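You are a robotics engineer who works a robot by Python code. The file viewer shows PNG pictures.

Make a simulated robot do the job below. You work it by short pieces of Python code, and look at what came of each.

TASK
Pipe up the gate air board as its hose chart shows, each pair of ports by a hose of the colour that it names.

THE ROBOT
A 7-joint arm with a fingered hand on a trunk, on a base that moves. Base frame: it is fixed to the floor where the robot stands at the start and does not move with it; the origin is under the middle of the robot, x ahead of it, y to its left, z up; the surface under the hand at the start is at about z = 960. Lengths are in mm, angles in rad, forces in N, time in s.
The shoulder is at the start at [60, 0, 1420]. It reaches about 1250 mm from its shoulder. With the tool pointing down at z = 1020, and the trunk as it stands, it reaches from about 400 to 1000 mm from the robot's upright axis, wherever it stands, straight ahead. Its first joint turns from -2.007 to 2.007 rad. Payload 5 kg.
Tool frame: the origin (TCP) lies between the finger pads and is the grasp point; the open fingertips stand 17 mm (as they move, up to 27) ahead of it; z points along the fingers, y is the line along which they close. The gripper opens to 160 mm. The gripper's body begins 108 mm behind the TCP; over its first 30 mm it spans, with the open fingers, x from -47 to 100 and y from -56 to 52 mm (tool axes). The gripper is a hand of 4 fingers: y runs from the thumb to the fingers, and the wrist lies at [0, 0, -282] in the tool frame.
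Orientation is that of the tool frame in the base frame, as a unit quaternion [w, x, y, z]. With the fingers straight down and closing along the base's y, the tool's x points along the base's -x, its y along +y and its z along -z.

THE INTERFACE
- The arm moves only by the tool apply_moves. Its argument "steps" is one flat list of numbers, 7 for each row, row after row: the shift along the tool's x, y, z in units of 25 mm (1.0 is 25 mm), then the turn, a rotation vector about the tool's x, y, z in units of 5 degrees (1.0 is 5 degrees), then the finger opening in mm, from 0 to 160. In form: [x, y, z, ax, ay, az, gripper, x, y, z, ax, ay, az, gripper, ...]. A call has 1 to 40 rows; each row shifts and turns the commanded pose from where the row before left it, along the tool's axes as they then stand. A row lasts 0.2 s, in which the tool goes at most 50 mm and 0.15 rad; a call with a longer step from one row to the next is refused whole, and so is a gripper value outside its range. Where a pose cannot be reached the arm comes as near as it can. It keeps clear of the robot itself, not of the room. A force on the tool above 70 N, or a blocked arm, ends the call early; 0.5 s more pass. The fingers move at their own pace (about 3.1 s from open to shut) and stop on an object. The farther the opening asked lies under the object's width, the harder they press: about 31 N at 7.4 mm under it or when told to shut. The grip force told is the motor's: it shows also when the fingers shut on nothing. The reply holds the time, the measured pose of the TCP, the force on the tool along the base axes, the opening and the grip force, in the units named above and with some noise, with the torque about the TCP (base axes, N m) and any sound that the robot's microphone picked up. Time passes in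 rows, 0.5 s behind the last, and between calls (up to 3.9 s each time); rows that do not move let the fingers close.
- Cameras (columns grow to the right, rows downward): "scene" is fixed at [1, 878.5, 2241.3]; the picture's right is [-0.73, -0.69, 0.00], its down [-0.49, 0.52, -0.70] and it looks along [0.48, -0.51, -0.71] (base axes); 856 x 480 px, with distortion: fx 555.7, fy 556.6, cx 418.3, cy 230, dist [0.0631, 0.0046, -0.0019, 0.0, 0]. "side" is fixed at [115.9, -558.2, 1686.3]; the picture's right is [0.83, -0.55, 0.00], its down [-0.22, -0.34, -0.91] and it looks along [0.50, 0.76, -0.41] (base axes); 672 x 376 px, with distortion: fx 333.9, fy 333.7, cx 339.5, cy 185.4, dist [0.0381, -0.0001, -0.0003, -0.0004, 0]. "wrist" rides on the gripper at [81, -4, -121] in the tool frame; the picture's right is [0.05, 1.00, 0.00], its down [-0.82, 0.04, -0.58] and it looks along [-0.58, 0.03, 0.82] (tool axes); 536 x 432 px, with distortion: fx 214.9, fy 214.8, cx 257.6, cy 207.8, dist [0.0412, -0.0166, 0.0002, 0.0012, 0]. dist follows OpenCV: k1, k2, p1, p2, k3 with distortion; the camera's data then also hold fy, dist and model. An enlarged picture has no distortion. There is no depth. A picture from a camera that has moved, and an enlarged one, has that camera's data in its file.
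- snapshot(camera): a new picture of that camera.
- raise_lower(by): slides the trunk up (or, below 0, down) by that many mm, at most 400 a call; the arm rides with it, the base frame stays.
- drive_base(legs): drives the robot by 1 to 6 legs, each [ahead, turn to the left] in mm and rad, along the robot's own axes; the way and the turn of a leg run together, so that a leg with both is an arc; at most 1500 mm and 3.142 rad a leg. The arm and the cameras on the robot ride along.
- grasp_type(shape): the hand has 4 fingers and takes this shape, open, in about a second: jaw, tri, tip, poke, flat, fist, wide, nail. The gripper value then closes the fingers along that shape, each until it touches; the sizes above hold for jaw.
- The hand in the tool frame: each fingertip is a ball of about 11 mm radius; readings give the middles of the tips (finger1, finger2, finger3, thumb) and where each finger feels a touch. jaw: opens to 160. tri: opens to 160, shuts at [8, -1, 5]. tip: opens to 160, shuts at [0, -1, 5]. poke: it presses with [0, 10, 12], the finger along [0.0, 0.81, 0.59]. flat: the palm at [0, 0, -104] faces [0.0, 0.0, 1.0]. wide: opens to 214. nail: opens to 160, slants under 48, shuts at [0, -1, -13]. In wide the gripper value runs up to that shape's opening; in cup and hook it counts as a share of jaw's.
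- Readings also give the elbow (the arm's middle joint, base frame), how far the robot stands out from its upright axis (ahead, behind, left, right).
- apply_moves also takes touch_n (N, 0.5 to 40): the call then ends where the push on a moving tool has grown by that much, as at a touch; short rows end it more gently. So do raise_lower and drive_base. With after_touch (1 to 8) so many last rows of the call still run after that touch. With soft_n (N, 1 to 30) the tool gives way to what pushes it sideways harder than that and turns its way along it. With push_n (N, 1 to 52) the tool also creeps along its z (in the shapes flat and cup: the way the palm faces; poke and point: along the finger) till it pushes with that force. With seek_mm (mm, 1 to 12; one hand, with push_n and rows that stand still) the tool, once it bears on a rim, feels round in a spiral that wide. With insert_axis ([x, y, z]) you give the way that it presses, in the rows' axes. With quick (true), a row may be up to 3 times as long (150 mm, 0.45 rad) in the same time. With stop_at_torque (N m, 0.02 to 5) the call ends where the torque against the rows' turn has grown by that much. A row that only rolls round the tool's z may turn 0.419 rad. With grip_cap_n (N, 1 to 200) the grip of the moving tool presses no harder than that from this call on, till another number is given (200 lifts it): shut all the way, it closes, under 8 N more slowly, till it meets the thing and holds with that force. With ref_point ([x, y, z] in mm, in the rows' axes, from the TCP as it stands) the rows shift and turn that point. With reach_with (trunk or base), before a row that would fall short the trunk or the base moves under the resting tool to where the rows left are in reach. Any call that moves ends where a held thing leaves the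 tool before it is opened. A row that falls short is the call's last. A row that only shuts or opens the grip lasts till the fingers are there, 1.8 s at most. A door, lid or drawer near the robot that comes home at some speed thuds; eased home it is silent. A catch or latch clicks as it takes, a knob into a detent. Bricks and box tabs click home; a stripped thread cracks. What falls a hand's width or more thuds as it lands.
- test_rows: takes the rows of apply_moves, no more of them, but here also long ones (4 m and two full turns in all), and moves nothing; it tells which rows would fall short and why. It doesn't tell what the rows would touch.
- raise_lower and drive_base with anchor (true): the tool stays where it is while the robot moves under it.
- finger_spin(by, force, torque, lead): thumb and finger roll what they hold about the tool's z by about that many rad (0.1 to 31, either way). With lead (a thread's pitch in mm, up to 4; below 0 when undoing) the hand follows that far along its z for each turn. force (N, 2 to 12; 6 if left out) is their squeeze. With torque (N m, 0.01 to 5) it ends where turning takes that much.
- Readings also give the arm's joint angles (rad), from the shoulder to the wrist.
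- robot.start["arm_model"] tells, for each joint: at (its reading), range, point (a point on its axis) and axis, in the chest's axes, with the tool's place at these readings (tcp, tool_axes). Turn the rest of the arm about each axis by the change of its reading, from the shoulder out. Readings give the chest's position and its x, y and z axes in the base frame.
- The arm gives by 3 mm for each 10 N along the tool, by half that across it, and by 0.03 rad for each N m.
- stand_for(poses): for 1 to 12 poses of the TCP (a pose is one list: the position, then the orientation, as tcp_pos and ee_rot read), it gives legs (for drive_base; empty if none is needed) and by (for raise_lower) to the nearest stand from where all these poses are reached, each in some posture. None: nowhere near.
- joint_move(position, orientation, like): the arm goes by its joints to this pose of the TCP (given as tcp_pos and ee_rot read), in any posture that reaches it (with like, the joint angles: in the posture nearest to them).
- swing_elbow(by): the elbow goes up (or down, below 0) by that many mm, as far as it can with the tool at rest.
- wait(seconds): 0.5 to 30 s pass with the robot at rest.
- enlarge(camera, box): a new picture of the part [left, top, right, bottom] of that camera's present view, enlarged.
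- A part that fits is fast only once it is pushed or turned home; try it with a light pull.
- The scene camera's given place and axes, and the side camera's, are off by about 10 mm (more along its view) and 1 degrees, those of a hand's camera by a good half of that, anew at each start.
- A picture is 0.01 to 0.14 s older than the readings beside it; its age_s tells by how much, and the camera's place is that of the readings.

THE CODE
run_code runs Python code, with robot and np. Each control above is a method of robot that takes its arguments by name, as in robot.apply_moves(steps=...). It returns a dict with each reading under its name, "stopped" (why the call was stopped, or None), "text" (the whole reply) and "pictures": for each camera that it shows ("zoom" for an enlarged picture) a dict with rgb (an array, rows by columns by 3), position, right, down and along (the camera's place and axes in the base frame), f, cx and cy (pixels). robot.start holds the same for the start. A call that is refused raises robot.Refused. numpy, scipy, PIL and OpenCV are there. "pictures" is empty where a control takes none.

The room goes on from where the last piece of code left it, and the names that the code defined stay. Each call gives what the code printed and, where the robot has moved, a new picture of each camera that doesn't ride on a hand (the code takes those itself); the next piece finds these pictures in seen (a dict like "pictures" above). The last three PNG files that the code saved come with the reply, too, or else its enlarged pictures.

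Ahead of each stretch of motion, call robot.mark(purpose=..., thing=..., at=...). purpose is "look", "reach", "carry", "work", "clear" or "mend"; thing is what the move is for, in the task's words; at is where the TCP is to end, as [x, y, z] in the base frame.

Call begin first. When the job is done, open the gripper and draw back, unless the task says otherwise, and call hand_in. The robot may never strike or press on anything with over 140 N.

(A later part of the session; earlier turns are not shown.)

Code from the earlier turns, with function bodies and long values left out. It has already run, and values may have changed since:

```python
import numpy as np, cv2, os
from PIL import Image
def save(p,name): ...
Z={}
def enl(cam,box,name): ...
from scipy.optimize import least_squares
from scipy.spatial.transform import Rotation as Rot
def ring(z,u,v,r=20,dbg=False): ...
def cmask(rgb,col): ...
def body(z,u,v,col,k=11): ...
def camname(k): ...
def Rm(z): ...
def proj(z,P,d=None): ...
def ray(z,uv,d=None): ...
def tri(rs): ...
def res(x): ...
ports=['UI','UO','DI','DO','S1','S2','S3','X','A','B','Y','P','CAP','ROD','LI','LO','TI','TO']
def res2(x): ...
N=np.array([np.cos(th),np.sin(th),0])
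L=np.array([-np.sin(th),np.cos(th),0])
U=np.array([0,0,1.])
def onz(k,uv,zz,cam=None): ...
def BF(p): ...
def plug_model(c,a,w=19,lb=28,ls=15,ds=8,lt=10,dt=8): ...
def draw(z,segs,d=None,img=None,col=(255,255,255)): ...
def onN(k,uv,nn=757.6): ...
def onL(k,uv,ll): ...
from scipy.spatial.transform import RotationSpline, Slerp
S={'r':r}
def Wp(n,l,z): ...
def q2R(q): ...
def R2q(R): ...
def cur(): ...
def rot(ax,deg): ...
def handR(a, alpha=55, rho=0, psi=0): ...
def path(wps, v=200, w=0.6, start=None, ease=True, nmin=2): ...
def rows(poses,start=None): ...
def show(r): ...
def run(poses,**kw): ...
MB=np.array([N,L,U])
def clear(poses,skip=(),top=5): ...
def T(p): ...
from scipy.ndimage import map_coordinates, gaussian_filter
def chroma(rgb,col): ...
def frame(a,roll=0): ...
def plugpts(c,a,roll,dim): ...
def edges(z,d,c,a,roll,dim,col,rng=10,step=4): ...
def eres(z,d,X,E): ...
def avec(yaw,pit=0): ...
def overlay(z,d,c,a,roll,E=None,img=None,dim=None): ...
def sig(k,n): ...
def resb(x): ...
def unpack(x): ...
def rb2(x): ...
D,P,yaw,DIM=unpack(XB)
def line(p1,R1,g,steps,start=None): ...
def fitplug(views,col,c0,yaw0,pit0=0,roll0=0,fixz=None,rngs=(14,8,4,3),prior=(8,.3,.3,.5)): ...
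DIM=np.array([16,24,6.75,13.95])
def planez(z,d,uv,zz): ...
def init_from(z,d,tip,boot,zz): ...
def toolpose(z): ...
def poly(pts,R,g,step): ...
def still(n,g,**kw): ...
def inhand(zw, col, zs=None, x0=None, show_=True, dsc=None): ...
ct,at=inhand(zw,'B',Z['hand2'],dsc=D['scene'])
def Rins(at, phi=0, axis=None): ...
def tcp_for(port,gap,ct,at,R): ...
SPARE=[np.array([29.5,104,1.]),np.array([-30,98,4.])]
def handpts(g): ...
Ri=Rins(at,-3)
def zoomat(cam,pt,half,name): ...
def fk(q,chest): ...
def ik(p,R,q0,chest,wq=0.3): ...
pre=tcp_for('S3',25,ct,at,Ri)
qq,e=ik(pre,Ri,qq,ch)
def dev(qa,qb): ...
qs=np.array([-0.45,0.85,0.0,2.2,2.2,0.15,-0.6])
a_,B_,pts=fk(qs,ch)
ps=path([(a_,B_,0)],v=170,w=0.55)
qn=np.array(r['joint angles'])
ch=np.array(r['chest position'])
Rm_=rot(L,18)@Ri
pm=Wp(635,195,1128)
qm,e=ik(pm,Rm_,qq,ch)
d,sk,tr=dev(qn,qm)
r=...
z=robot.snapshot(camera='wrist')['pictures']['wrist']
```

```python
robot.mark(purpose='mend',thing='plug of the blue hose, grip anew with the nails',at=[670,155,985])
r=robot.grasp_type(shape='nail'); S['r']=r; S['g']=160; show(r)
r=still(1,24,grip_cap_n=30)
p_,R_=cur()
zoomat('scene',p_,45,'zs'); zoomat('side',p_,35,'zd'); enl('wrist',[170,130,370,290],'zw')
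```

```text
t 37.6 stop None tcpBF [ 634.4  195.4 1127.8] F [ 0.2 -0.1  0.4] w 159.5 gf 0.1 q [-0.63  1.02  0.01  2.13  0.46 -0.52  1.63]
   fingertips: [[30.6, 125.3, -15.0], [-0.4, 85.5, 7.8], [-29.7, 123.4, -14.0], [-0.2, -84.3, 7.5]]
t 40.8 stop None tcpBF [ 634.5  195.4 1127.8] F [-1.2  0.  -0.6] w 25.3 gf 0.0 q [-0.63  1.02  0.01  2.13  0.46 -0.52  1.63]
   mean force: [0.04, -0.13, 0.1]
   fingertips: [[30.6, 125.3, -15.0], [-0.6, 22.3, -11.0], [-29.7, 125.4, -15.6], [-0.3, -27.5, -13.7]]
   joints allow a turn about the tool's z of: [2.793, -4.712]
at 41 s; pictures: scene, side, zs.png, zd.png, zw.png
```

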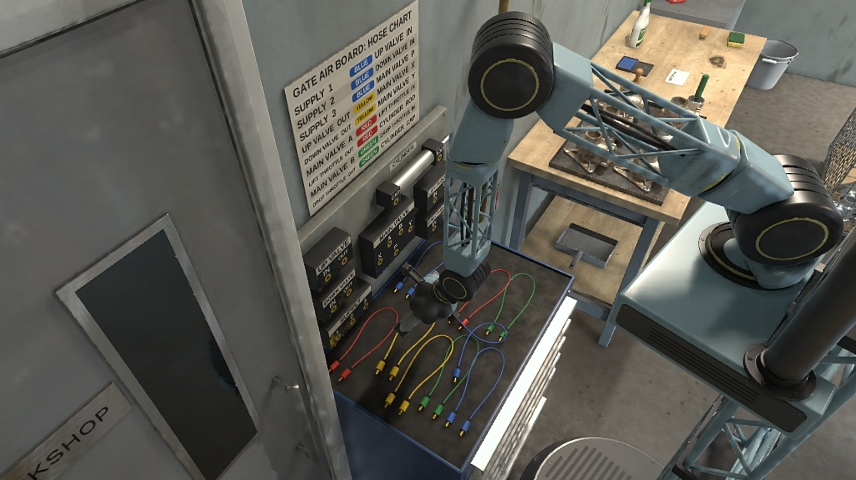

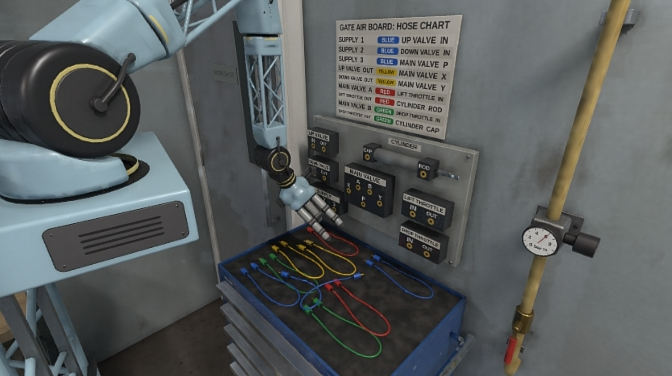

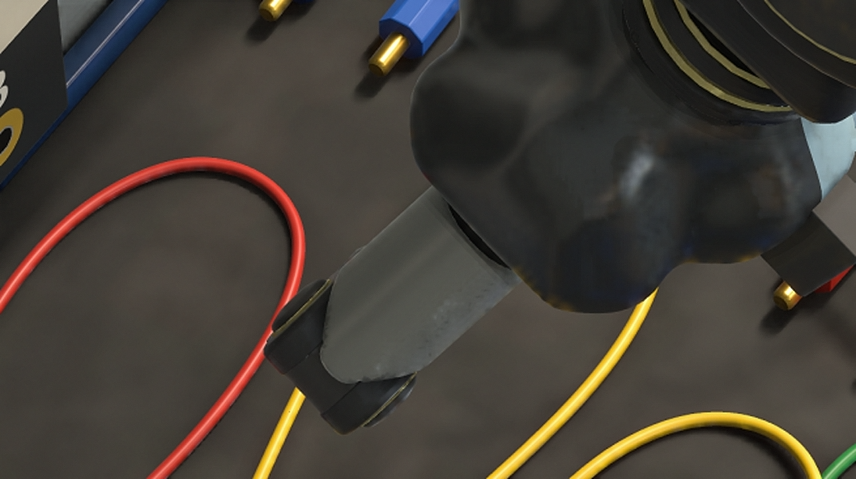

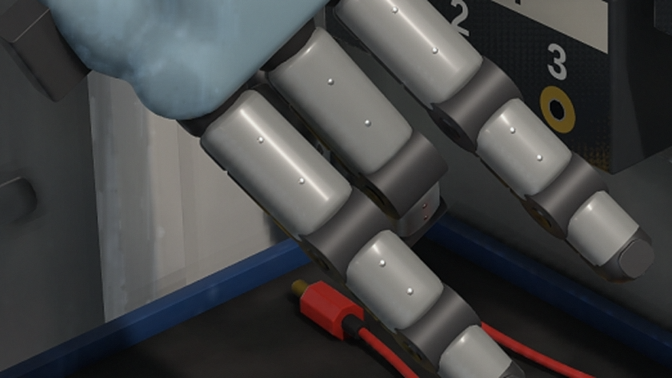

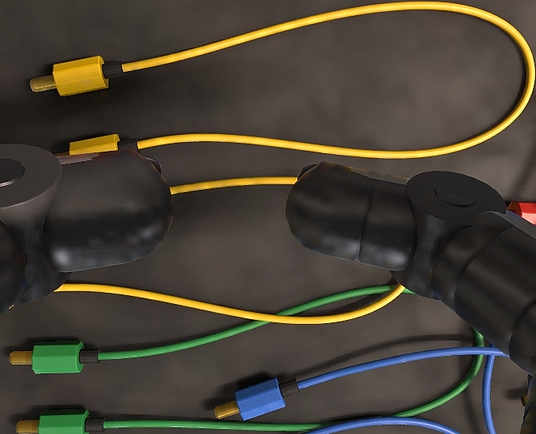

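```python
def Dz(cam): return D[cam]
ZP=971.0   # plug axis height as the fixed cameras are calibrated
zd=zoomat('side',Wp(680,20,970),24,'zd')
def blob_plug(z,d,col,near,zz):
    # rough pose of a lying plug from its colour blob and brass stem
    f=z['f']/np.linalg.norm(near-z['position']); k=max(int(8*f)|1,3)
    m=(gaussian_filter(chroma(z['rgb'],col),1)>0.2).astype(np.uint8)
    m=cv2.morphologyEx(m,cv2.MORPH_OPEN,cv2.getStructuringElement(cv2.MORPH_ELLIPSE,(k,k)))
    n,lab,st,ce=cv2.connectedComponentsWithStats(m); uv=proj(z,near,d)
    i=min(range(1,n),key=lambda i:np.hypot(*(ce[i]-uv)))
    return planez(z,d,ce[i],zz)
def locate(z,d,col,near,yaw0,zz,name='loc.png',free=False):
    c=blob_plug(z,d,col,near,zz); f=z['f']/np.linalg.norm(c-z['position']); best=None
    for dy in ((0,) if yaw0 is not None else np.radians(np.arange(0,360,30))):
        x,Es,inf=fitplug([(z,d)],col,c,(yaw0 or 0)+dy,fixz=None if free else zz,rngs=(max(3*f,4),max(2*f,4),max(f,3),3))
        sc=sum((np.abs(eres(z,d,plugpts(x[:3],avec(x[3],x[4]),x[5],DIM),E))<1.0).sum() for E in Es)
        if best is None or sc>best[0]: best=(sc,x,Es,inf)
    sc,x,Es,inf=best; print('plug',BF(x[:3]),'yaw %.1f pitch %.1f roll %.1f'%tuple(np.degrees(x[3:])),'inl',sc,inf['n'])
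    if name: Image.fromarray(overlay(z,d,x[:3],avec(x[3],x[4]),x[5],Es[0])).save(name)
    return x
x=locate(zd,D['side'],'B',Wp(680,20,971),np.radians(-15),ZP)
def handpts(g):
    H=[]
    def cap(nm,a,b,r0,r1,n=6):
        for s_ in np.linspace(0,1,n): H.append((nm,np.array(a)*(1-s_)+np.array(b)*s_,r0+(r1-r0)*s_))
    h=max(g,12)/2
    cap('f2',[0,h+10,-11],[0,h+34,-17],10,11,4);cap('f2',[0,h+34,-17],[0,60+h/2,-52],11,13,4);cap('f2',[0,60+h/2,-52],[0,42,-110],13,13,4)
    cap('th',[0,-h-15,-13.7],[0,-h-41,-18],11,12,4);cap('th',[0,-h-41,-18],[0,-68-h/2,-54],12,15,4);cap('th',[0,-68-h/2,-54],[0,-42,-110],15,15,4)
    for sx in(-1,1): H.append(('nail',np.array([sx*8.,-h-6,-1.5]),0.5)); H.append(('nail',np.array([sx*7.,h+3,-0.5]),0.5))
    sp=SPARE if g<12 else [np.array([30,125,-15.]),np.array([-30,125,-15.])]
    for nm,t in zip(('f1','f3'),sp):
        for s_ in np.linspace(0,1,9): H.append((nm,t*(1-s_)+np.array([t[0],42,-110])*s_,10+4*s_))
    for x in(-35,35):
        for y in(-42,42): cap('palm',[x,y,-119],[x,y,-155],15,15,2)
    cap('cam',[88,-4,-120],[88,-4,-128],16,16,2); cap('wr',[0,0,-180],[0,0,-230],40,50,2); H.append(('wr',np.array([0,0,-282.]),70))
    return H
PN=np.array([0,-2,-12.4])
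def pickpose(c,yaw_,al=50,ro=6,ps_=0,dl=4.5,h=7.8):
    a=avec(yaw_); R=handR(a,al,ro,ps_); c=c.copy(); c[2]=968
    return c-dl*a+h*U-R@PN,R
def go(wps,v=200,w=0.6,skip=(),test=True,**kw):
    ps=path(wps,v=v,w=w); clear(ps,skip=skip,top=3)
    t=robot.test_rows(steps=rows(ps))['text']
    if not t.startswith('every'): raise RuntimeError(t)
    r=run(ps,**kw)
    if r['stopped'] or 'out of reach' in r['text']: raise RuntimeError('stopped')
    return r
tg,Rg=pickpose(x[:3],x[3]); clear([(tg,Rg,24)],top=6); xs=x.copy()
```

```text
plug [667.3  17.6 971. ] yaw -22.4 pitch -1.6 roll -0.4 inl 91 94
[((-2.1, 0), ('f3', 'tray')), ((0.6, 0), ('nail', 'tray')), ((2.0, 0), ('th', 'tray')), ((7.4, 0), ('f2', 'tray')), ((38.1, 0), ('palm', 'tray')), ((43.6, 0), ('f1', 'tray'))]
at 41 s; pictures: zd.png, loc.png
```

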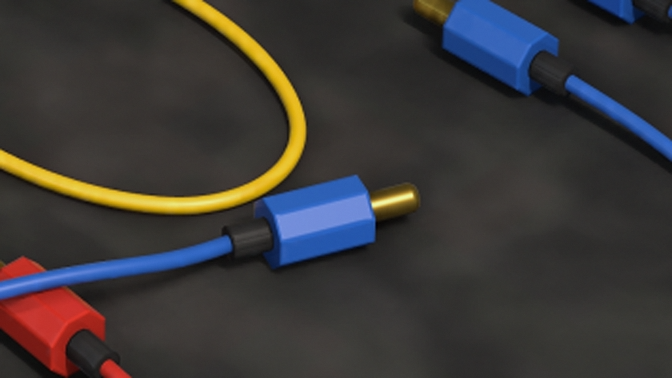

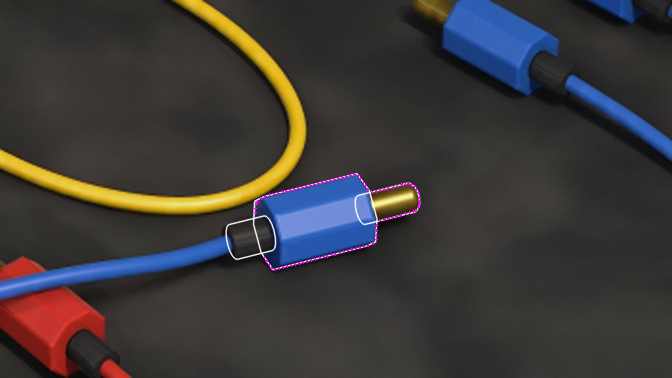

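```python
tg,Rg=pickpose(x[:3],x[3],ro=6.5)
robot.mark(purpose='reach',thing='plug of the blue hose',at=tg.round().tolist())
p_,R_=cur(); sl=Slerp([0,1],Rot.from_matrix([R_,Rg]))
r=go([(Wp(660,80,1080),sl(0.7).as_matrix(),26),(tg+22*U,Rg,26)],v=180)
zw=enl('wrist',[190,135,340,255],'zw')
x=locate(zw,D['wrist'],'B',xs[:3],xs[3],970,free=True)
p_,R_=cur()
for f in range(4): print(BF(p_+R_@np.array(r['fingertips'][f])))
zoomat('scene',p_,45,'zs');
```

```text
[((21.0, 8), ('f3', 'tray')), ((22.3, 8), ('nail', 'tray')), ((23.5, 8), ('th', 'tray'))]
t 43.1 stop None tcpBF [672.2  14.1 990.2] F [-0.7  0.1 -0.3] w 25.3 gf 0.1 q [-0.64  1.47 -0.13  1.9   0.69 -0.94  1.75]
   fingertips: [[30.2, 122.1, -12.2], [-0.1, 22.9, -11.9], [-29.7, 125.4, -15.6], [-0.3, -25.1, -14.3]]
   joints allow a turn about the tool's z of: [2.443, -1.92]
   err [1.4 1.1 0.1] [ 0.19  0.34 -0.08]
plug [668.7  16.  970.3] yaw -24.2 pitch -1.1 roll -3.8 inl 102 103
[ 636.6  -98.8 1034.5]
[ 655.4   -2.7 1000.3]
[595.3 -90.5 991.7]
[671.8  42.3 996.4]
at 43 s; pictures: scene, side, zw.png, loc.png, zs.png
```

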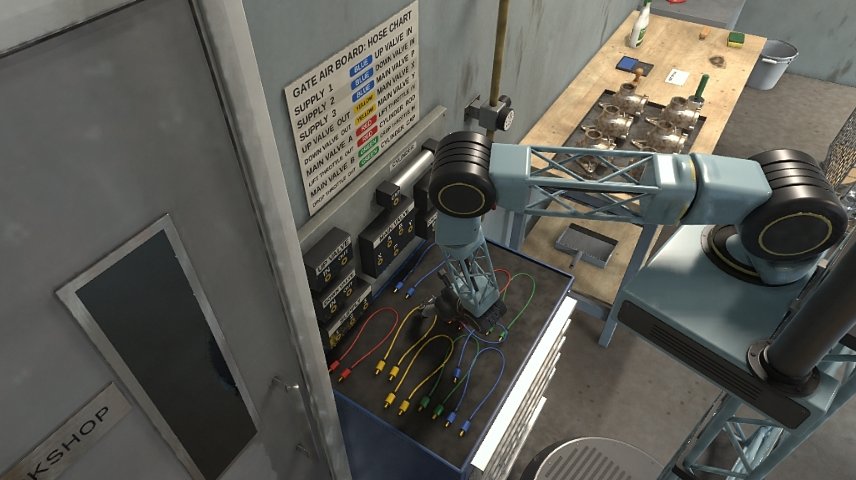

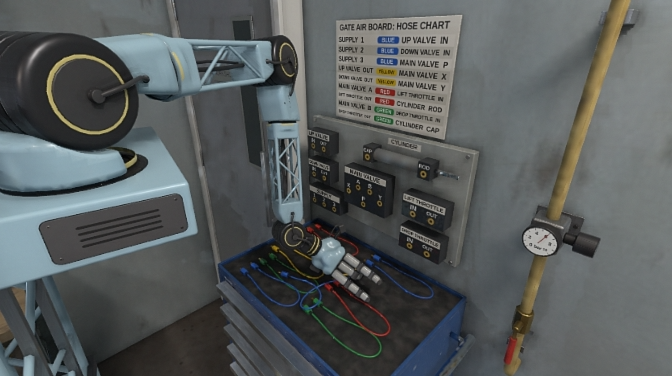

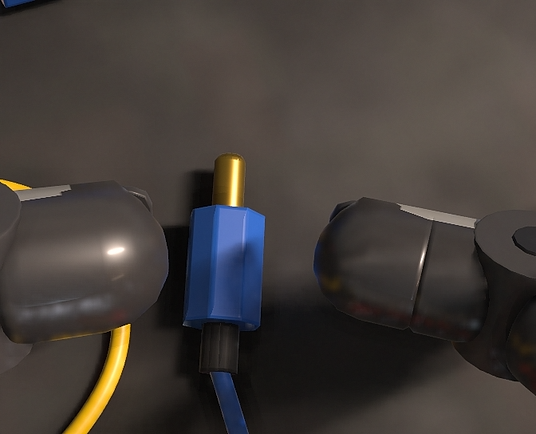

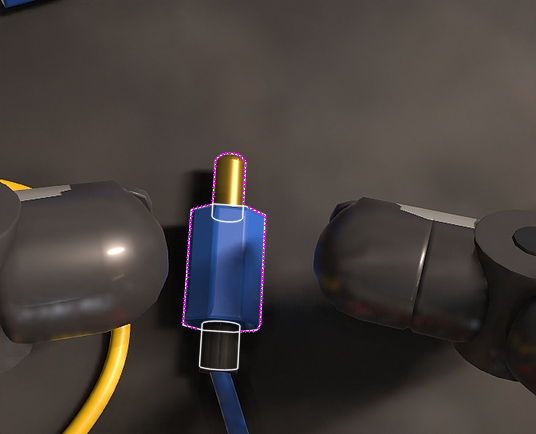

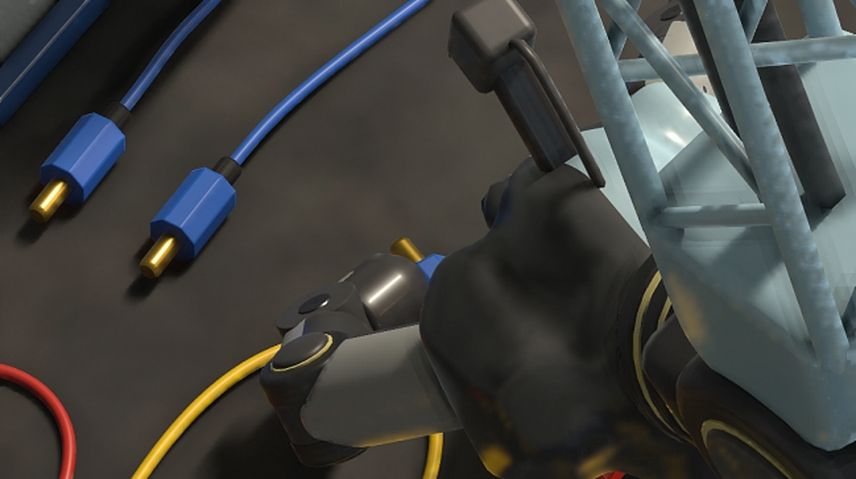

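```python
def tips():
    p_,R_=cur(); print('tips',[BF(p_+R_@np.array(f)).tolist() for f in S['r']['fingertips']])
tg,Rg=pickpose(x[:3],x[3],ro=6.5)
ps=poly([tg+5*U,tg-6*U],Rg,26,[6,1.6])
r=run(ps,touch_n=6); tips()
zw=enl('wrist',[190,135,340,255],'zw')
```

```text
t 45.3 stop stopped in row 8: the force on the tool changed by as much as was asked; the commanded pose now lies on the row's line, as far along as the tool got tcpBF [672.2  11.4 969.5] F [0.8 0.4 2.7] w 25.7 gf 0.0 q [-0.63  1.51 -0.12  1.86  0.74 -0.94  1.73]
   fingertips: [[30.2, 122.1, -12.2], [-0.1, 22.9, -11.9], [-29.7, 125.4, -15.6], [0.0, -25.5, -13.5]]
   joints allow a turn about the tool's z of: [2.269, -1.571]
   stopped in row 8: the force on the tool changed by as much as was asked; the commanded pose now lies on the row's line, as far along as the tool got
   err [0.2 0.1 7.4] [-0.31 -0.04  0.27]
tips [[633.6, -100.1, 1014.7], [655.0, -4.8, 979.7], [592.7, -91.1, 971.6], [673.5, 39.7, 975.1]]
at 45 s; pictures: scene, side, zw.png
```

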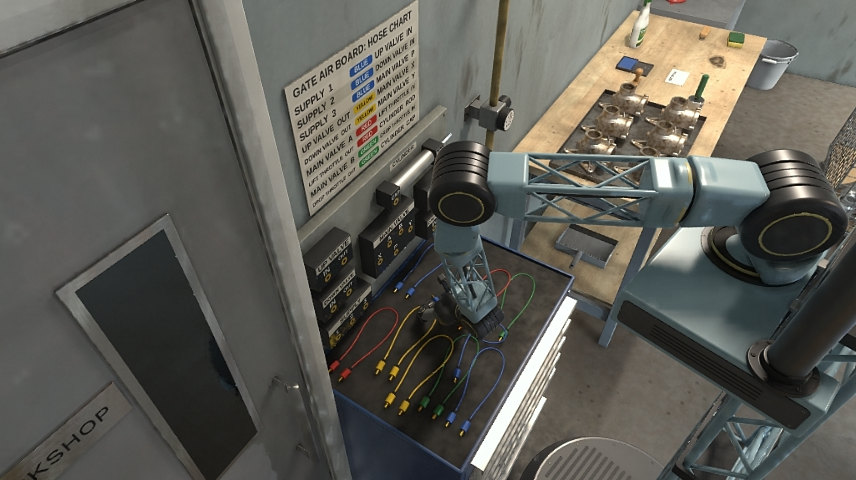

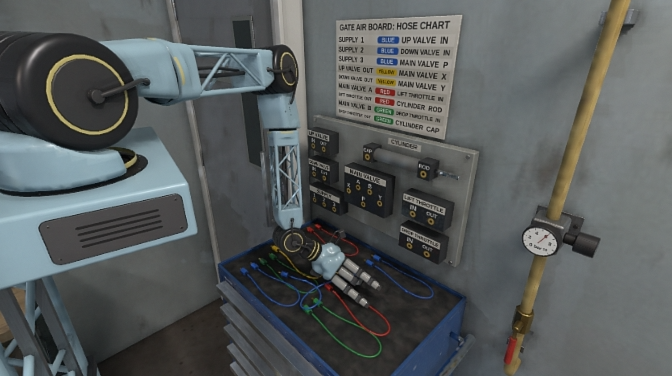

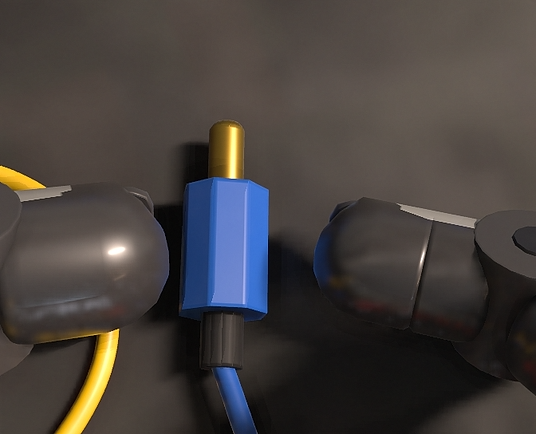

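```python
p_,R_=cur(); lf=np.cross(U,avec(x[3]))
r=run([(p_-1.5*U+0.7*lf,R_,26),(p_-3.5*U+1.5*lf,R_,26)]+[(p_-3.5*U+1.5*lf,R_,0)]*3,grip_cap_n=7); tips(); print(r['wrist_torque'])
zw=enl('wrist',[205,160,305,240],'zw')
```

```text
t 47.8 stop None tcpBF [672.   11.2 969.4] F [-0.3  0.4 11.4] w 7.0 gf 7.0 q [-0.64  1.52 -0.12  1.85  0.76 -0.93  1.71]
   mean force: [0.34, 0.22, 9.66]
   fingertips: [[30.2, 103.2, 1.0], [0.6, 11.7, -10.8], [-30.0, 122.3, -12.1], [-0.3, -20.1, -13.9]]
   touch: [-, [-0.9, 5.7, -3.8], [-37.4, 120.9, -6.0], [-5.1, -11.0, -5.6]]
   joints allow a turn about the tool's z of: [2.269, -1.571]
   err [-0.9 -1.6  3.4] [-0.76  0.18 -0.24]
tips [[649.6, -87.7, 1005.3], [660.4, 4.7, 978.3], [595.4, -89.5, 970.4], [670.7, 34.8, 975.4]]
[-0.47, 0.3, -0.21]
at 48 s; pictures: scene, side, zw.png
```

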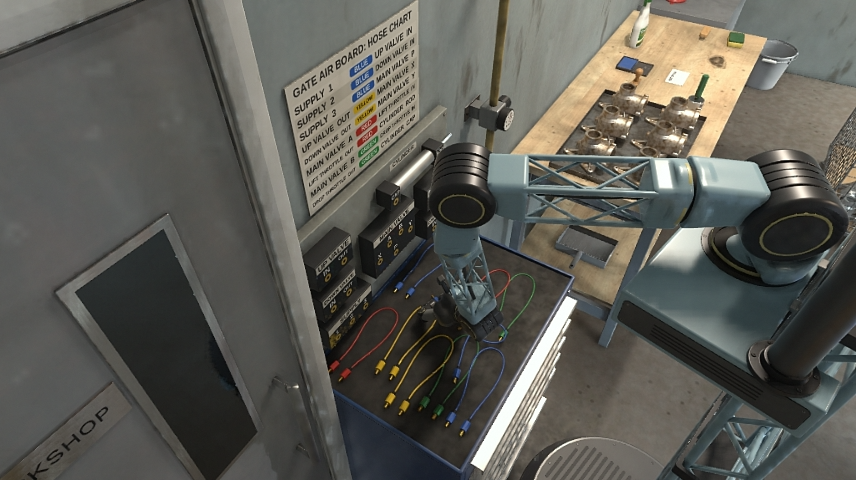

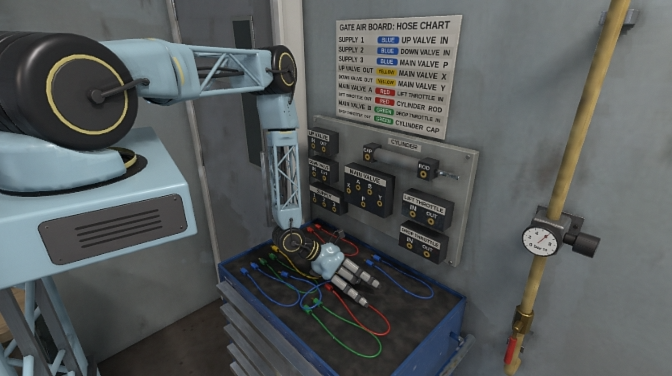

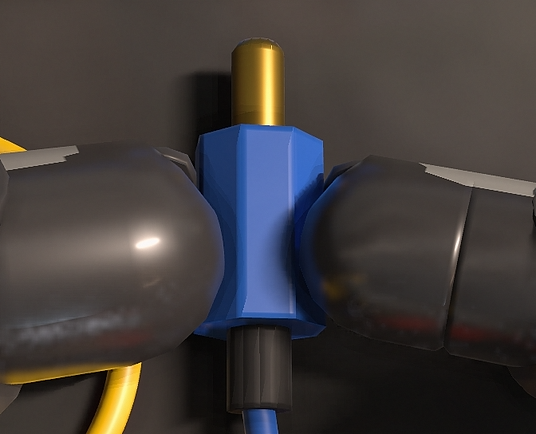

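```python
robot.mark(purpose='carry',thing='plug of the blue hose, to SUPPLY 3',at=(P['S3']-15*N).round().tolist())
p_,R_=cur()
r=run(line(p_+30*U,R_,0,[5,8,9,8]),grip_cap_n=12); tips()
zw=enl('wrist',[205,160,305,240],'zw')
r=still(3,0,grip_cap_n=25)
zw2=enl('wrist',[205,160,305,240],'zw2')
```

```text
t 49.2 stop None tcpBF [671.4  10.8 996.5] F [-0.5  0.1  0. ] w 5.5 gf 5.9 q [-0.63  1.46 -0.12  1.91  0.73 -0.95  1.74]
   fingertips: [[29.8, 95.8, 3.7], [0.6, 11.7, -10.8], [-29.9, 99.7, 2.8], [0.5, -19.5, -13.7]]
   touch: [-, [-3.3, 5.7, -1.5], -, [-2.9, -10.4, -2.9]]
   joints allow a turn about the tool's z of: [2.443, -2.094]
   err [-0.6 -0.4 -2.9] [ 1.01 -0.31  0.24]
tips [[653.7, -83.0, 1027.8], [659.8, 4.1, 1005.2], [614.5, -75.4, 983.2], [670.4, 33.6, 1003.4]]
t 50.0 stop None tcpBF [671.5  10.9 996.2] F [ 0.1  0.3 -1.5] w 5.6 gf 11.4 q [-0.63  1.46 -0.12  1.91  0.73 -0.95  1.74]
   mean force: [-0.08, 0.03, -0.26]
   fingertips: [[29.9, 94.8, 3.0], [0.6, 11.7, -10.8], [-30.8, 94.9, 4.1], [-0.3, -18.3, -12.6]]
   touch: [-, [-3.8, 4.8, -1.6], -, [-2.9, -10.3, -2.3]]
   joints allow a turn about the tool's z of: [2.269, -1.92]
at 50 s; pictures: scene, side, zw.png, zw2.png
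```

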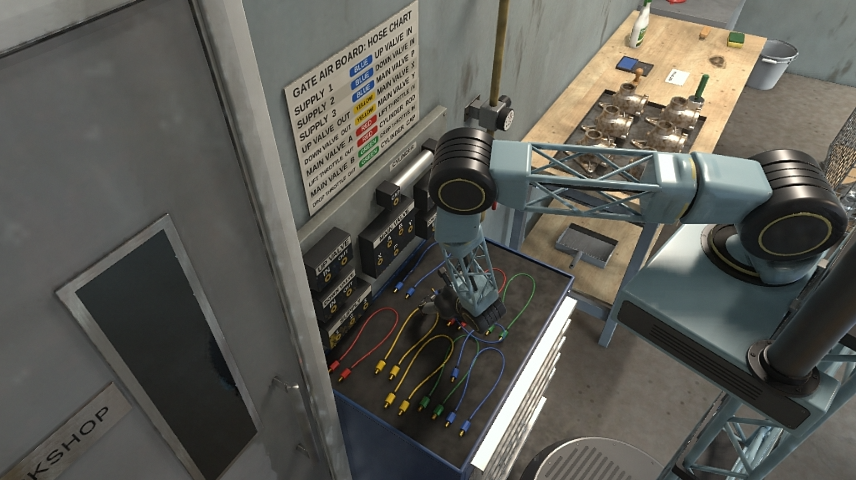

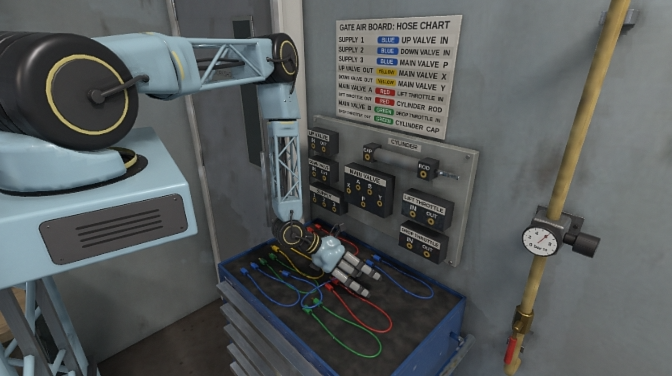

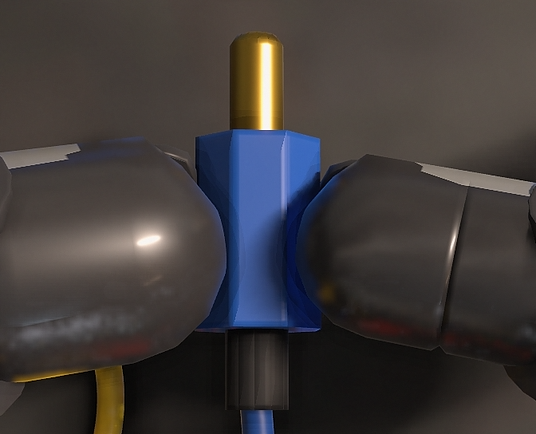

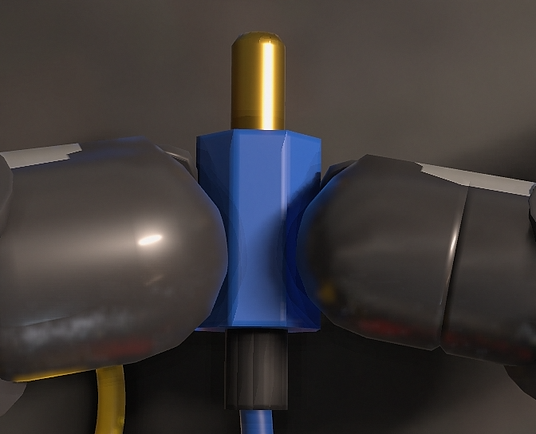

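```python
p_,R_=cur()
zs=zoomat('scene',p_,30,'zs'); zd=zoomat('side',p_,28,'zd')
al=np.radians(38); X0=(np.array([-3,-2,-2.]),np.array([np.cos(al),0,np.sin(al)]))
ct,at=inhand(zw2,'B',x0=X0)
```

```text
in hand c [-2.3 -1.6 -0.7] alpha 41.4 side -1.0 sd [0.1 0.1 0.2] [0.1 0.3] off [0. 0. 0.] n 104 0
at 50 s; pictures: zs.png, zd.png, ih.png
```

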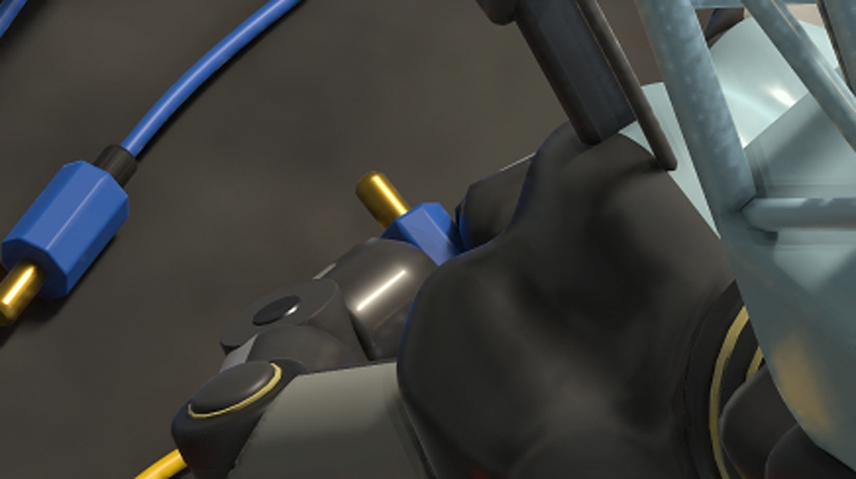

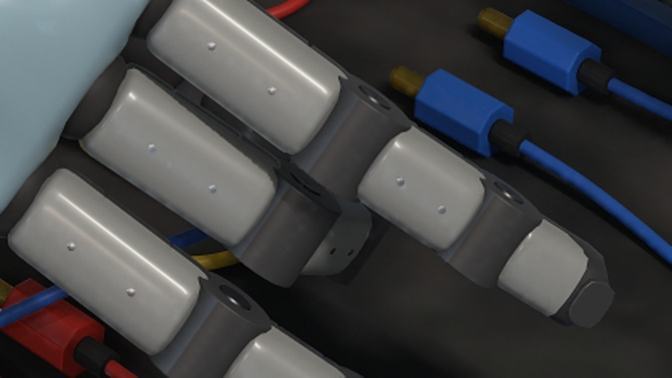

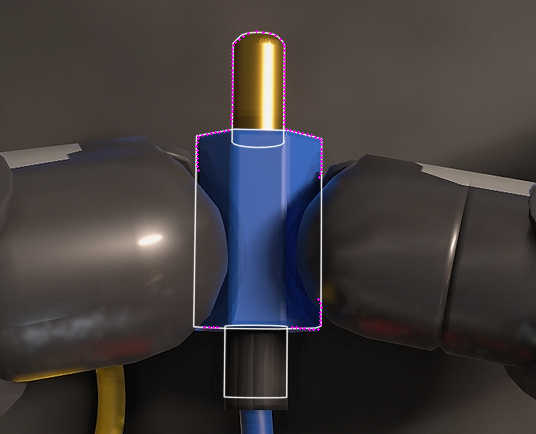

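```python
SPARE=[np.array([30,95,3.]),np.array([-30,95,4.])]
port='S3'; phi=-10
Ri=Rins(at,phi); pre=tcp_for(port,12,ct,at,Ri)
clear([(tcp_for(port,-14,ct,at,Ri),Ri,0)],top=6)
p_,R_=cur(); sl=Slerp([0,1],Rot.from_matrix([R_,Ri]))
r=go([(Wp(662,60,1055),sl(0.35).as_matrix(),0),(pre-35*N-25*L-5*U,Ri,0),(pre,Ri,0)],v=160,w=0.5)
zs=zoomat('scene',P[port]-20*N,36,'zs'); zd=zoomat('side',P[port]-20*N,28,'zd'); zw=enl('wrist',[200,125,310,235],'zw')
```

```text
[((3.7, 0), ('nail', 'SUP')), ((6.9, 0), ('f2', 'SUP')), ((7.1, 0), ('th', 'SUP')), ((9.7, 0), ('f1', 'MAIN')), ((20.2, 0), ('cam', 'MAIN')), ((20.9, 0), ('f1', 'plate'))]
[((19.0, 0), ('f3', 'tray')), ((29.7, 10), ('nail', 'SUP')), ((30.3, 10), ('f1', 'MAIN'))]
t 52.9 stop None tcpBF [ 723.1  216.4 1105.6] F [ 0.2 -0.9  0.1] w 4.3 gf 11.4 q [-0.57  1.14  0.01  2.    0.21 -0.74  1.82]
   fingertips: [[30.0, 92.7, 4.1], [0.6, 11.7, -10.8], [-30.4, 93.2, 4.9], [-0.3, -18.3, -12.6]]
   touch: [-, [-2.6, 4.8, -1.5], -, [-3.3, -10.9, -1.7]]
   joints allow a turn about the tool's z of: [2.793, -3.316]
   err [ 0.8  1.7 -3.1] [ 0.07  0.2  -0.45]
at 53 s; pictures: scene, side, zs.png, zd.png, zw.png
```

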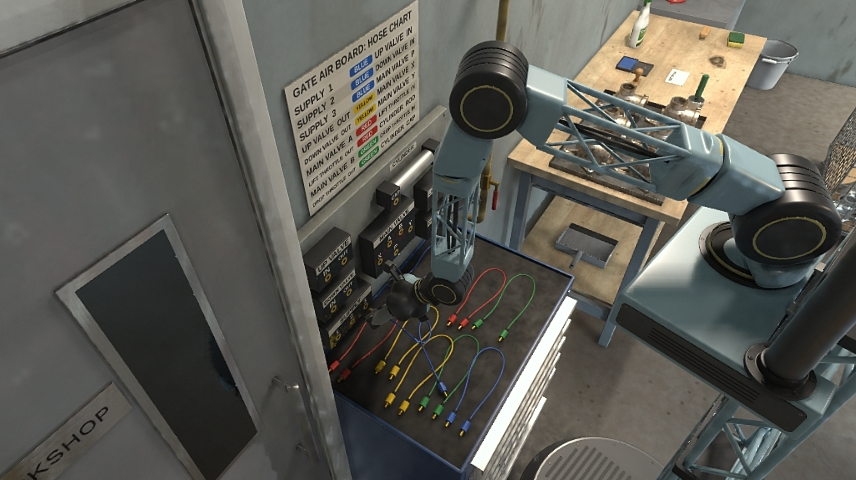

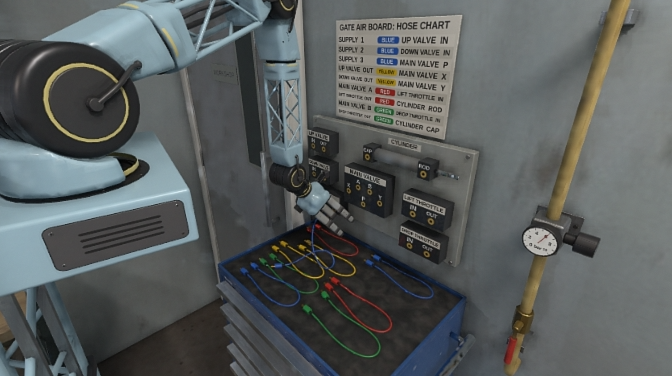

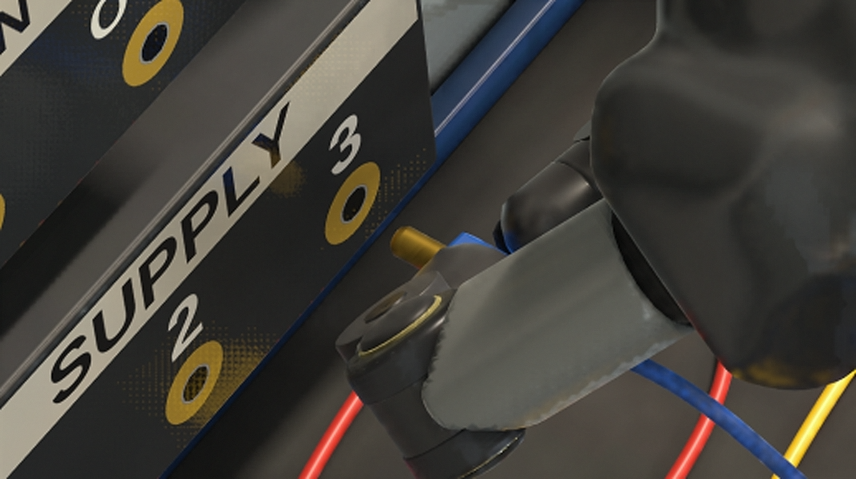

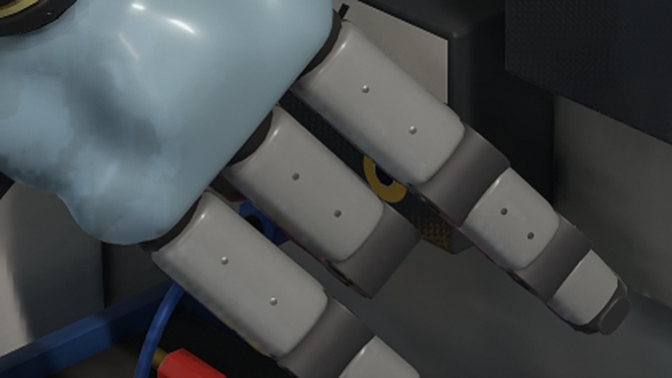

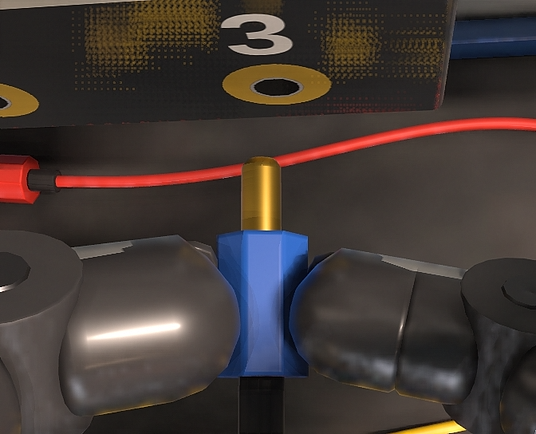

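```python
RR0=9.0
def ringpts(n,rad=None):
    t=np.arange(48)*2*np.pi/48; return P[n]+(rad or RR0)*(np.outer(np.cos(t),L)+np.outer(np.sin(t),U))
def ringedges(z,d,n,rng):
    X=ringpts(n); uv=proj(z,X,d); H,W_=z['rgb'].shape[:2]; z.setdefault('ch',{})
    if 'Yr' not in z['ch']:
        f=z['rgb'].astype(float); z['ch']['Yr']=gaussian_filter(np.clip(((f[...,0]+f[...,1])/2-f[...,2])/160,0,0.6),1.0)
    im=z['ch']['Yr']; out=[]; cen=uv.mean(0)
    for i in range(48):
        p=uv[i]; e=uv[(i+1)%48]-uv[i-1]; nn=np.array([e[1],-e[0]])/np.linalg.norm(e)
        if nn@(p-cen)<0: nn=-nn
        if not(3<p[0]<W_-4 and 3<p[1]<H-4): continue
        ss=np.arange(-rng-2,rng+2.01,0.5); q=p+np.outer(ss,nn); pr=map_coordinates(im,[q[:,1],q[:,0]],order=1,mode='nearest')
        g=pr[:-8]-pr[8:]; k=np.argmax(g)
        if g[k]<0.12 or k==0 or k==len(g)-1: continue
        lo,hi=max(k-3,0),min(k+4,len(g)); wv=np.clip(g[lo:hi]-0.6*g[k],0,None); so=(ss[4:-4][lo:hi]*wv).sum()/wv.sum()
        out.append((i,i,0,*(p+so*nn),*nn,1))
    return np.array(out).reshape(-1,8)
def align(port,col,ct,at,zw,fixed=(),wide=None,name='al.png',gap0=None):
    pp,RR=toolpose(zw); c=pp+RR@ct; a=RR@at
    ws=[zw]+([wide] if wide is not None else [])
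    x=np.concatenate([c,[np.arctan2(a@L,a@N),np.arcsin(a[2]),0],D['wrist']]); xi=x.copy()
    sg=np.array([5,5,5,.1,.15,.5,2,2,2,.006,.006,.006])
    def near(z,d): 
        H,W_=z['rgb'].shape[:2]
        return [n for n in ports if (P[n]-z['position'])@z['along']>30 and (lambda uv:0<uv[0]<W_ and 0<uv[1]<H)(proj(z,P[n],d))]
    for it,mm in enumerate((4,2.5,1.5,0.8,0.5)):
        V=[]
        for z,d in [(z,None) for z in ws]+list(fixed):
            dd=x[6:] if d is None else d; f_=z['f']/np.linalg.norm(P[port]-z['position']); rng=max(mm*f_,2.5)
            Ep=edges(z,dd,x[:3],avec(x[3],x[4]),x[5],DIM,col,rng) if z is not wide else np.zeros((0,8))
            Er={n:ringedges(z,dd,n,rng) for n in near(z,dd)} if d is None else {}
            V.append((z,d,Ep,Er))
        def f(x):
            X=plugpts(x[:3],avec(x[3],x[4]),x[5],DIM); r=[]
            for z,d,Ep,Er in V:
                dd=x[6:] if d is None else d
                r.append(eres(z,dd,X,Ep)/(0.8 if d is None else 1.0))
                for n,E in Er.items(): r.append(eres(z,dd,ringpts(n),E)/(1.0 if n==port else 1.5))
            return np.concatenate(r+[(x-xi)/sg])
        s_=least_squares(f,x,loss='cauchy' if it>0 else 'soft_l1',x_scale=[1,1,1,.03,.03,.05,1,1,1,.005,.005,.005]); x=s_.x
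    a=avec(x[3],x[4]); tip=x[:3]+26*a; off=MB@(tip-P[port])
    print('tip-port',off.round(2),'yaw %.1f pitch %.1f'%tuple(np.degrees(x[3:5])),'cam',(x[6:9]-D['wrist'][:3]).round(1),np.degrees(x[9:]-D['wrist'][3:]).round(2),[(len(v[2]),{n:len(E) for n,E in v[3].items()}) for v in V])
    ims=[]
    for z,d,Ep,Er in V:
        if z is wide: continue
        dd=x[6:] if d is None else d; im=overlay(z,dd,x[:3],a,x[5],Ep)
        for n in ([port] if d is not None else Er): cv2.polylines(im,[(proj(z,ringpts(n),dd)*16).astype(np.int32)],True,(0,255,255),1,cv2.LINE_AA,4)
        ims.append(cv2.resize(im,(int(im.shape[1]*434/im.shape[0]),434)))
    Image.fromarray(np.hstack(ims)).save(name)
    return off,a,x
# ring radius from the first pictures
for k,n in [('s2','Y'),('s2','P'),('s3','LO'),('c2','B'),('w1','ROD'),('w1','LI')]:
    E=ringedges(Z[k],D[camname(k)],n,4); f_=lambda v:eres(Z[k],D[camname(k)],ringpts(n,v[0])+v[1]*L+v[2]*U,E); print(least_squares(f_,[9,0,0],loss='soft_l1').x.round(2),end=' ')
print()
wide=enl('wrist',[100,100,330,260],'wide')
off,a,xa=align('S3','B',ct,at,zw,[(zs,D['scene'])],wide)
off2,a2,_=align('S3','B',ct,at,zw,[],wide,name='al2.png')
```

```text
[9.5  0.15 0.01] [ 9.49  0.2  -0.14] [ 9.48  0.11 -0.2 ] [ 9.52 -0.07 -0.14] [ 9.5   0.12 -0.33] [ 9.48  0.   -0.68] 
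tip-port [-13.5    2.22  -0.02] yaw 0.2 pitch 2.3 cam [-0.3  7.5 -1.5] [-1.57  0.2   0.33] [(78, {'S3': 41}), (0, {'S1': 43, 'S2': 45, 'S3': 45}), (39, {})]
tip-port [-12.61   3.2   -2.43] yaw 0.4 pitch 2.0 cam [0.5 6.3 0.5] [-1.33  0.72  0.44] [(74, {'S3': 43}), (0, {'S1': 42, 'S2': 46, 'S3': 48})]
at 53 s; pictures: wide.png, al.png, al2.png
```

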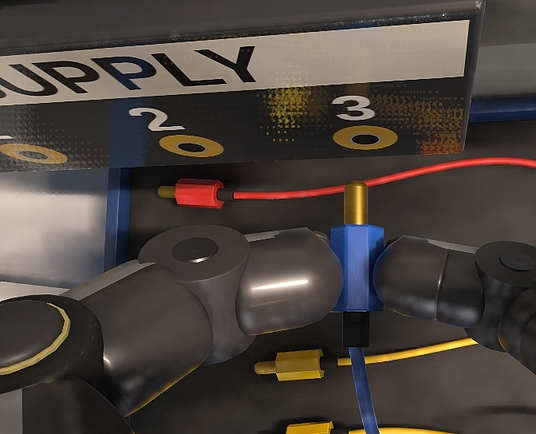

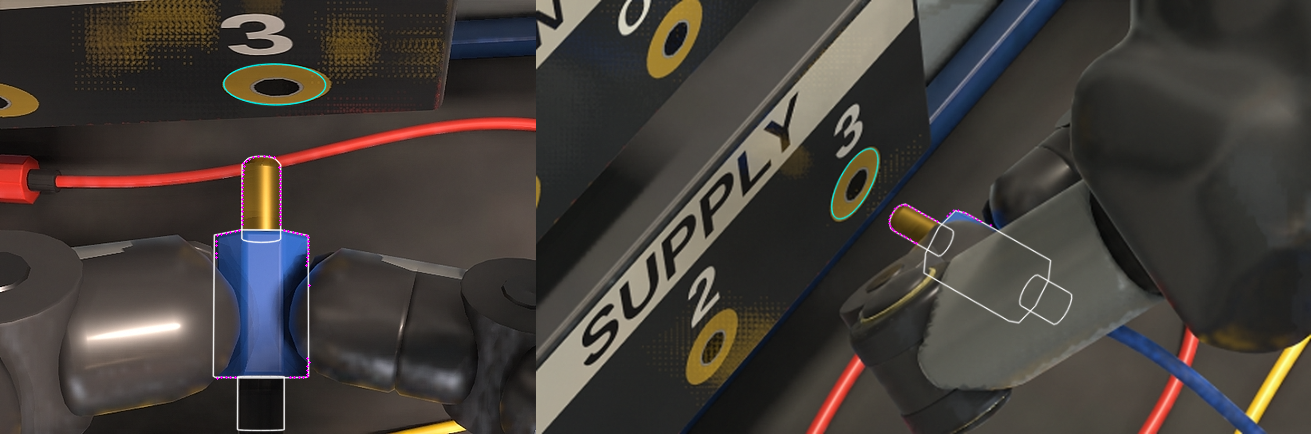

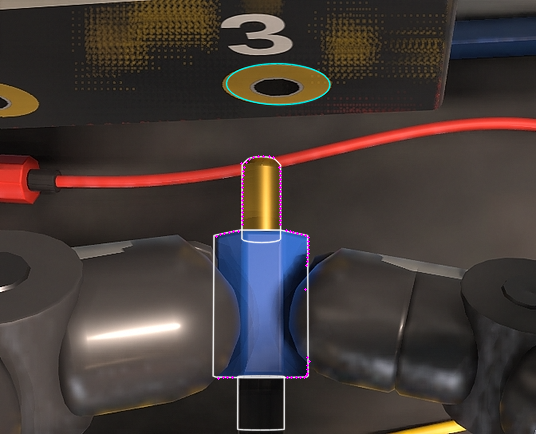

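```python
RR0=9.5
def roll_of(a,left):
    _,s_,u=frame(a,0); return np.arctan2(left@u,left@s_)
import inspect
def align(port,col,ct,at,zw,fixed=(),wide=None,name='al.png',mms=(4,2.5,1.5,0.8,0.5)):
    pp,RR=toolpose(zw); c=pp+RR@ct; a=RR@at
    ws=[zw]+([wide] if wide is not None else [])
    x=np.concatenate([c,[np.arctan2(a@L,a@N),np.arcsin(a[2]),roll_of(a,-RR[:,1])],D['wrist']]); xi=x.copy()
    sg=np.array([5,5,5,.1,.15,.1,2,2,2,.004,.004,.004])
    def near(z,d): 
        H,W_=z['rgb'].shape[:2]
        return [n for n in ports if n not in DONE and (P[n]-z['position'])@z['along']>30 and (lambda uv:0<uv[0]<W_ and 0<uv[1]<H)(proj(z,P[n],d))]
    for it,mm in enumerate(mms):
        V=[]
        for z,d in [(z,None) for z in ws]+list(fixed):
            dd=x[6:] if d is None else d; f_=z['f']/np.linalg.norm(P[port]-z['position']); rng=max(mm*f_,2.5)
            Ep=edges(z,dd,x[:3],avec(x[3],x[4]),x[5],DIM,col,rng) if z is not wide else np.zeros((0,8))
            Er={n:ringedges(z,dd,n,rng) for n in near(z,dd)} if d is None else {}
            V.append((z,d,Ep,Er))
        def f(x):
            X=plugpts(x[:3],avec(x[3],x[4]),x[5],DIM); r=[]
            for z,d,Ep,Er in V:
                dd=x[6:] if d is None else d
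                r.append(eres(z,dd,X,Ep)/(0.8 if d is None else 1.0))
                for n,E in Er.items(): r.append(eres(z,dd,ringpts(n),E)/(1.0 if n==port else 2.0))
            r=np.concatenate(r); r=np.sign(r)*np.sqrt(np.log1p(r*r)) if it>0 else r/(1+r*r)**.25
            return np.concatenate([r,3*(x-xi)/sg])
        s_=least_squares(f,x,x_scale=[1,1,1,.03,.03,.05,1,1,1,.005,.005,.005]); x=s_.x
    a=avec(x[3],x[4]); tip=x[:3]+26*a; off=MB@(tip-P[port])
    print('tip-port',off.round(2),'yaw %.1f pitch %.1f'%tuple(np.degrees(x[3:5])),'cam',(x[6:9]-D['wrist'][:3]).round(1),np.degrees(x[9:]-D['wrist'][3:]).round(2),[(len(v[2]),{n:len(E) for n,E in v[3].items()}) for v in V])
    ims=[]
    for z,d,Ep,Er in V:
        if z is wide: continue
        dd=x[6:] if d is None else d; im=overlay(z,dd,x[:3],a,x[5],Ep)
        for n in ([port] if d is not None else Er): cv2.polylines(im,[(proj(z,ringpts(n),dd)*16).astype(np.int32)],True,(0,255,255),1,cv2.LINE_AA,4)
        ims.append(cv2.resize(im,(int(im.shape[1]*434/im.shape[0]),434)))
    if name: Image.fromarray(np.hstack(ims)).save(name)
    return off,a,x
DONE=set()
off,a,xa=align('S3','B',ct,at,zw,[(zs,D['scene'])],wide)
off2,a2,_=align('S3','B',ct,at,zw,[],wide,name='al2.png')
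pp,RR=toolpose(zw); print('dead reckoning',(MB@(pp+RR@(ct+26*at)-P['S3'])).round(1))
```

```text
tip-port [-13.43   2.51   0.33] yaw -0.1 pitch 1.1 cam [-1.2  3.2 -2.3] [0.06 0.05 0.05] [(77, {'S3': 48}), (0, {'S1': 40, 'S2': 48, 'S3': 48}), (42, {})]
tip-port [-12.8    3.05  -2.54] yaw 0.4 pitch -0.3 cam [-1.2  2.8 -1.4] [0.09 0.07 0.08] [(82, {'S3': 48}), (0, {'S1': 39, 'S2': 44, 'S3': 48})]
dead reckoning [-9.6  2.  -4.6]
at 53 s; pictures: al.png, al2.png
```

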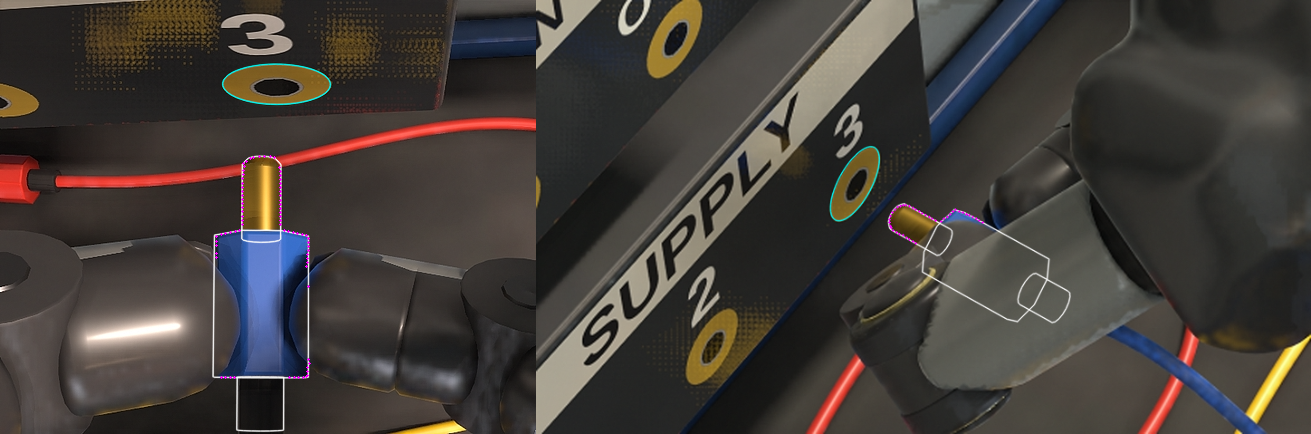

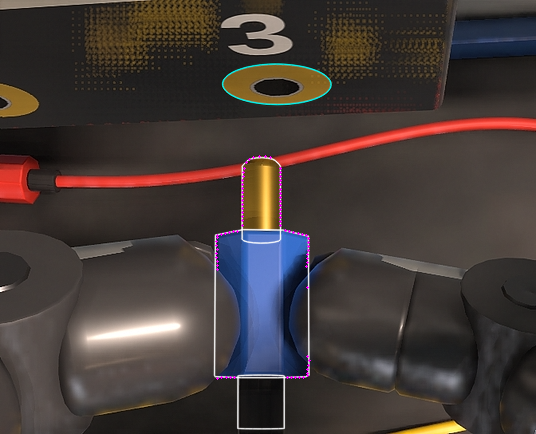

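```python
def rel(ds,g,ws=None,**kw):
    # world shifts (and world turns) row by row, from the commanded pose
    p,R=cur(); st=[]
    for i,d in enumerate(ds):
        w_=np.zeros(3) if ws is None else ws[i]
        st+=list(R.T@d/25)+list(np.degrees(R.T@w_)/5)+[g[i] if isinstance(g,list) else g]; R=Rot.from_rotvec(w_).as_matrix()@R
    r=robot.apply_moves(steps=[float(v) for v in st],**kw); S['r']=r; S['g']=st[-1]; show(r); return r
d=11*N-2.6*L+0.2*U
r=rel([0.35*d,0.4*d,0.25*d],0)
def look(port,col,ct,at,use=('scene',),mms=(4,2.5,1.5,0.8,0.5)):
    fx=[(zoomat(c,P[port]-15*N,36 if c=='scene' else 28,'z'+c),D[c]) for c in use]
    zw=enl('wrist',[200,125,310,235],'zw'); wide=robot.enlarge(camera='wrist',box=[120,60,400,260])['pictures']['zoom']
    return align(port,col,ct,at,zw,fx,wide,mms=mms)
off,a,xa=look('S3','B',ct,at)
```

```text
t 53.8 stop None tcpBF [ 732.9  212.4 1109.3] F [-0.6 -0.4  0. ] w 4.3 gf 11.0 q [-0.56  1.14  0.01  1.98  0.21 -0.72  1.81]
   fingertips: [[30.0, 92.7, 4.1], [0.6, 11.7, -10.8], [-30.4, 93.2, 4.9], [-0.3, -18.3, -12.6]]
   touch: [-, [-3.0, 4.5, -1.3], -, [-2.7, -11.3, -1.3]]
   joints allow a turn about the tool's z of: [2.793, -3.316]
tip-port [-3.48  0.12  2.75] yaw -0.5 pitch 1.1 cam [-0.5  2.3  0.1] [ 0.06  0.03 -0.01] [(78, {'S3': 43}), (0, {'S2': 48, 'S3': 43}), (37, {})]
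at 54 s; pictures: scene, side, zscene.png, zw.png, al.png
```

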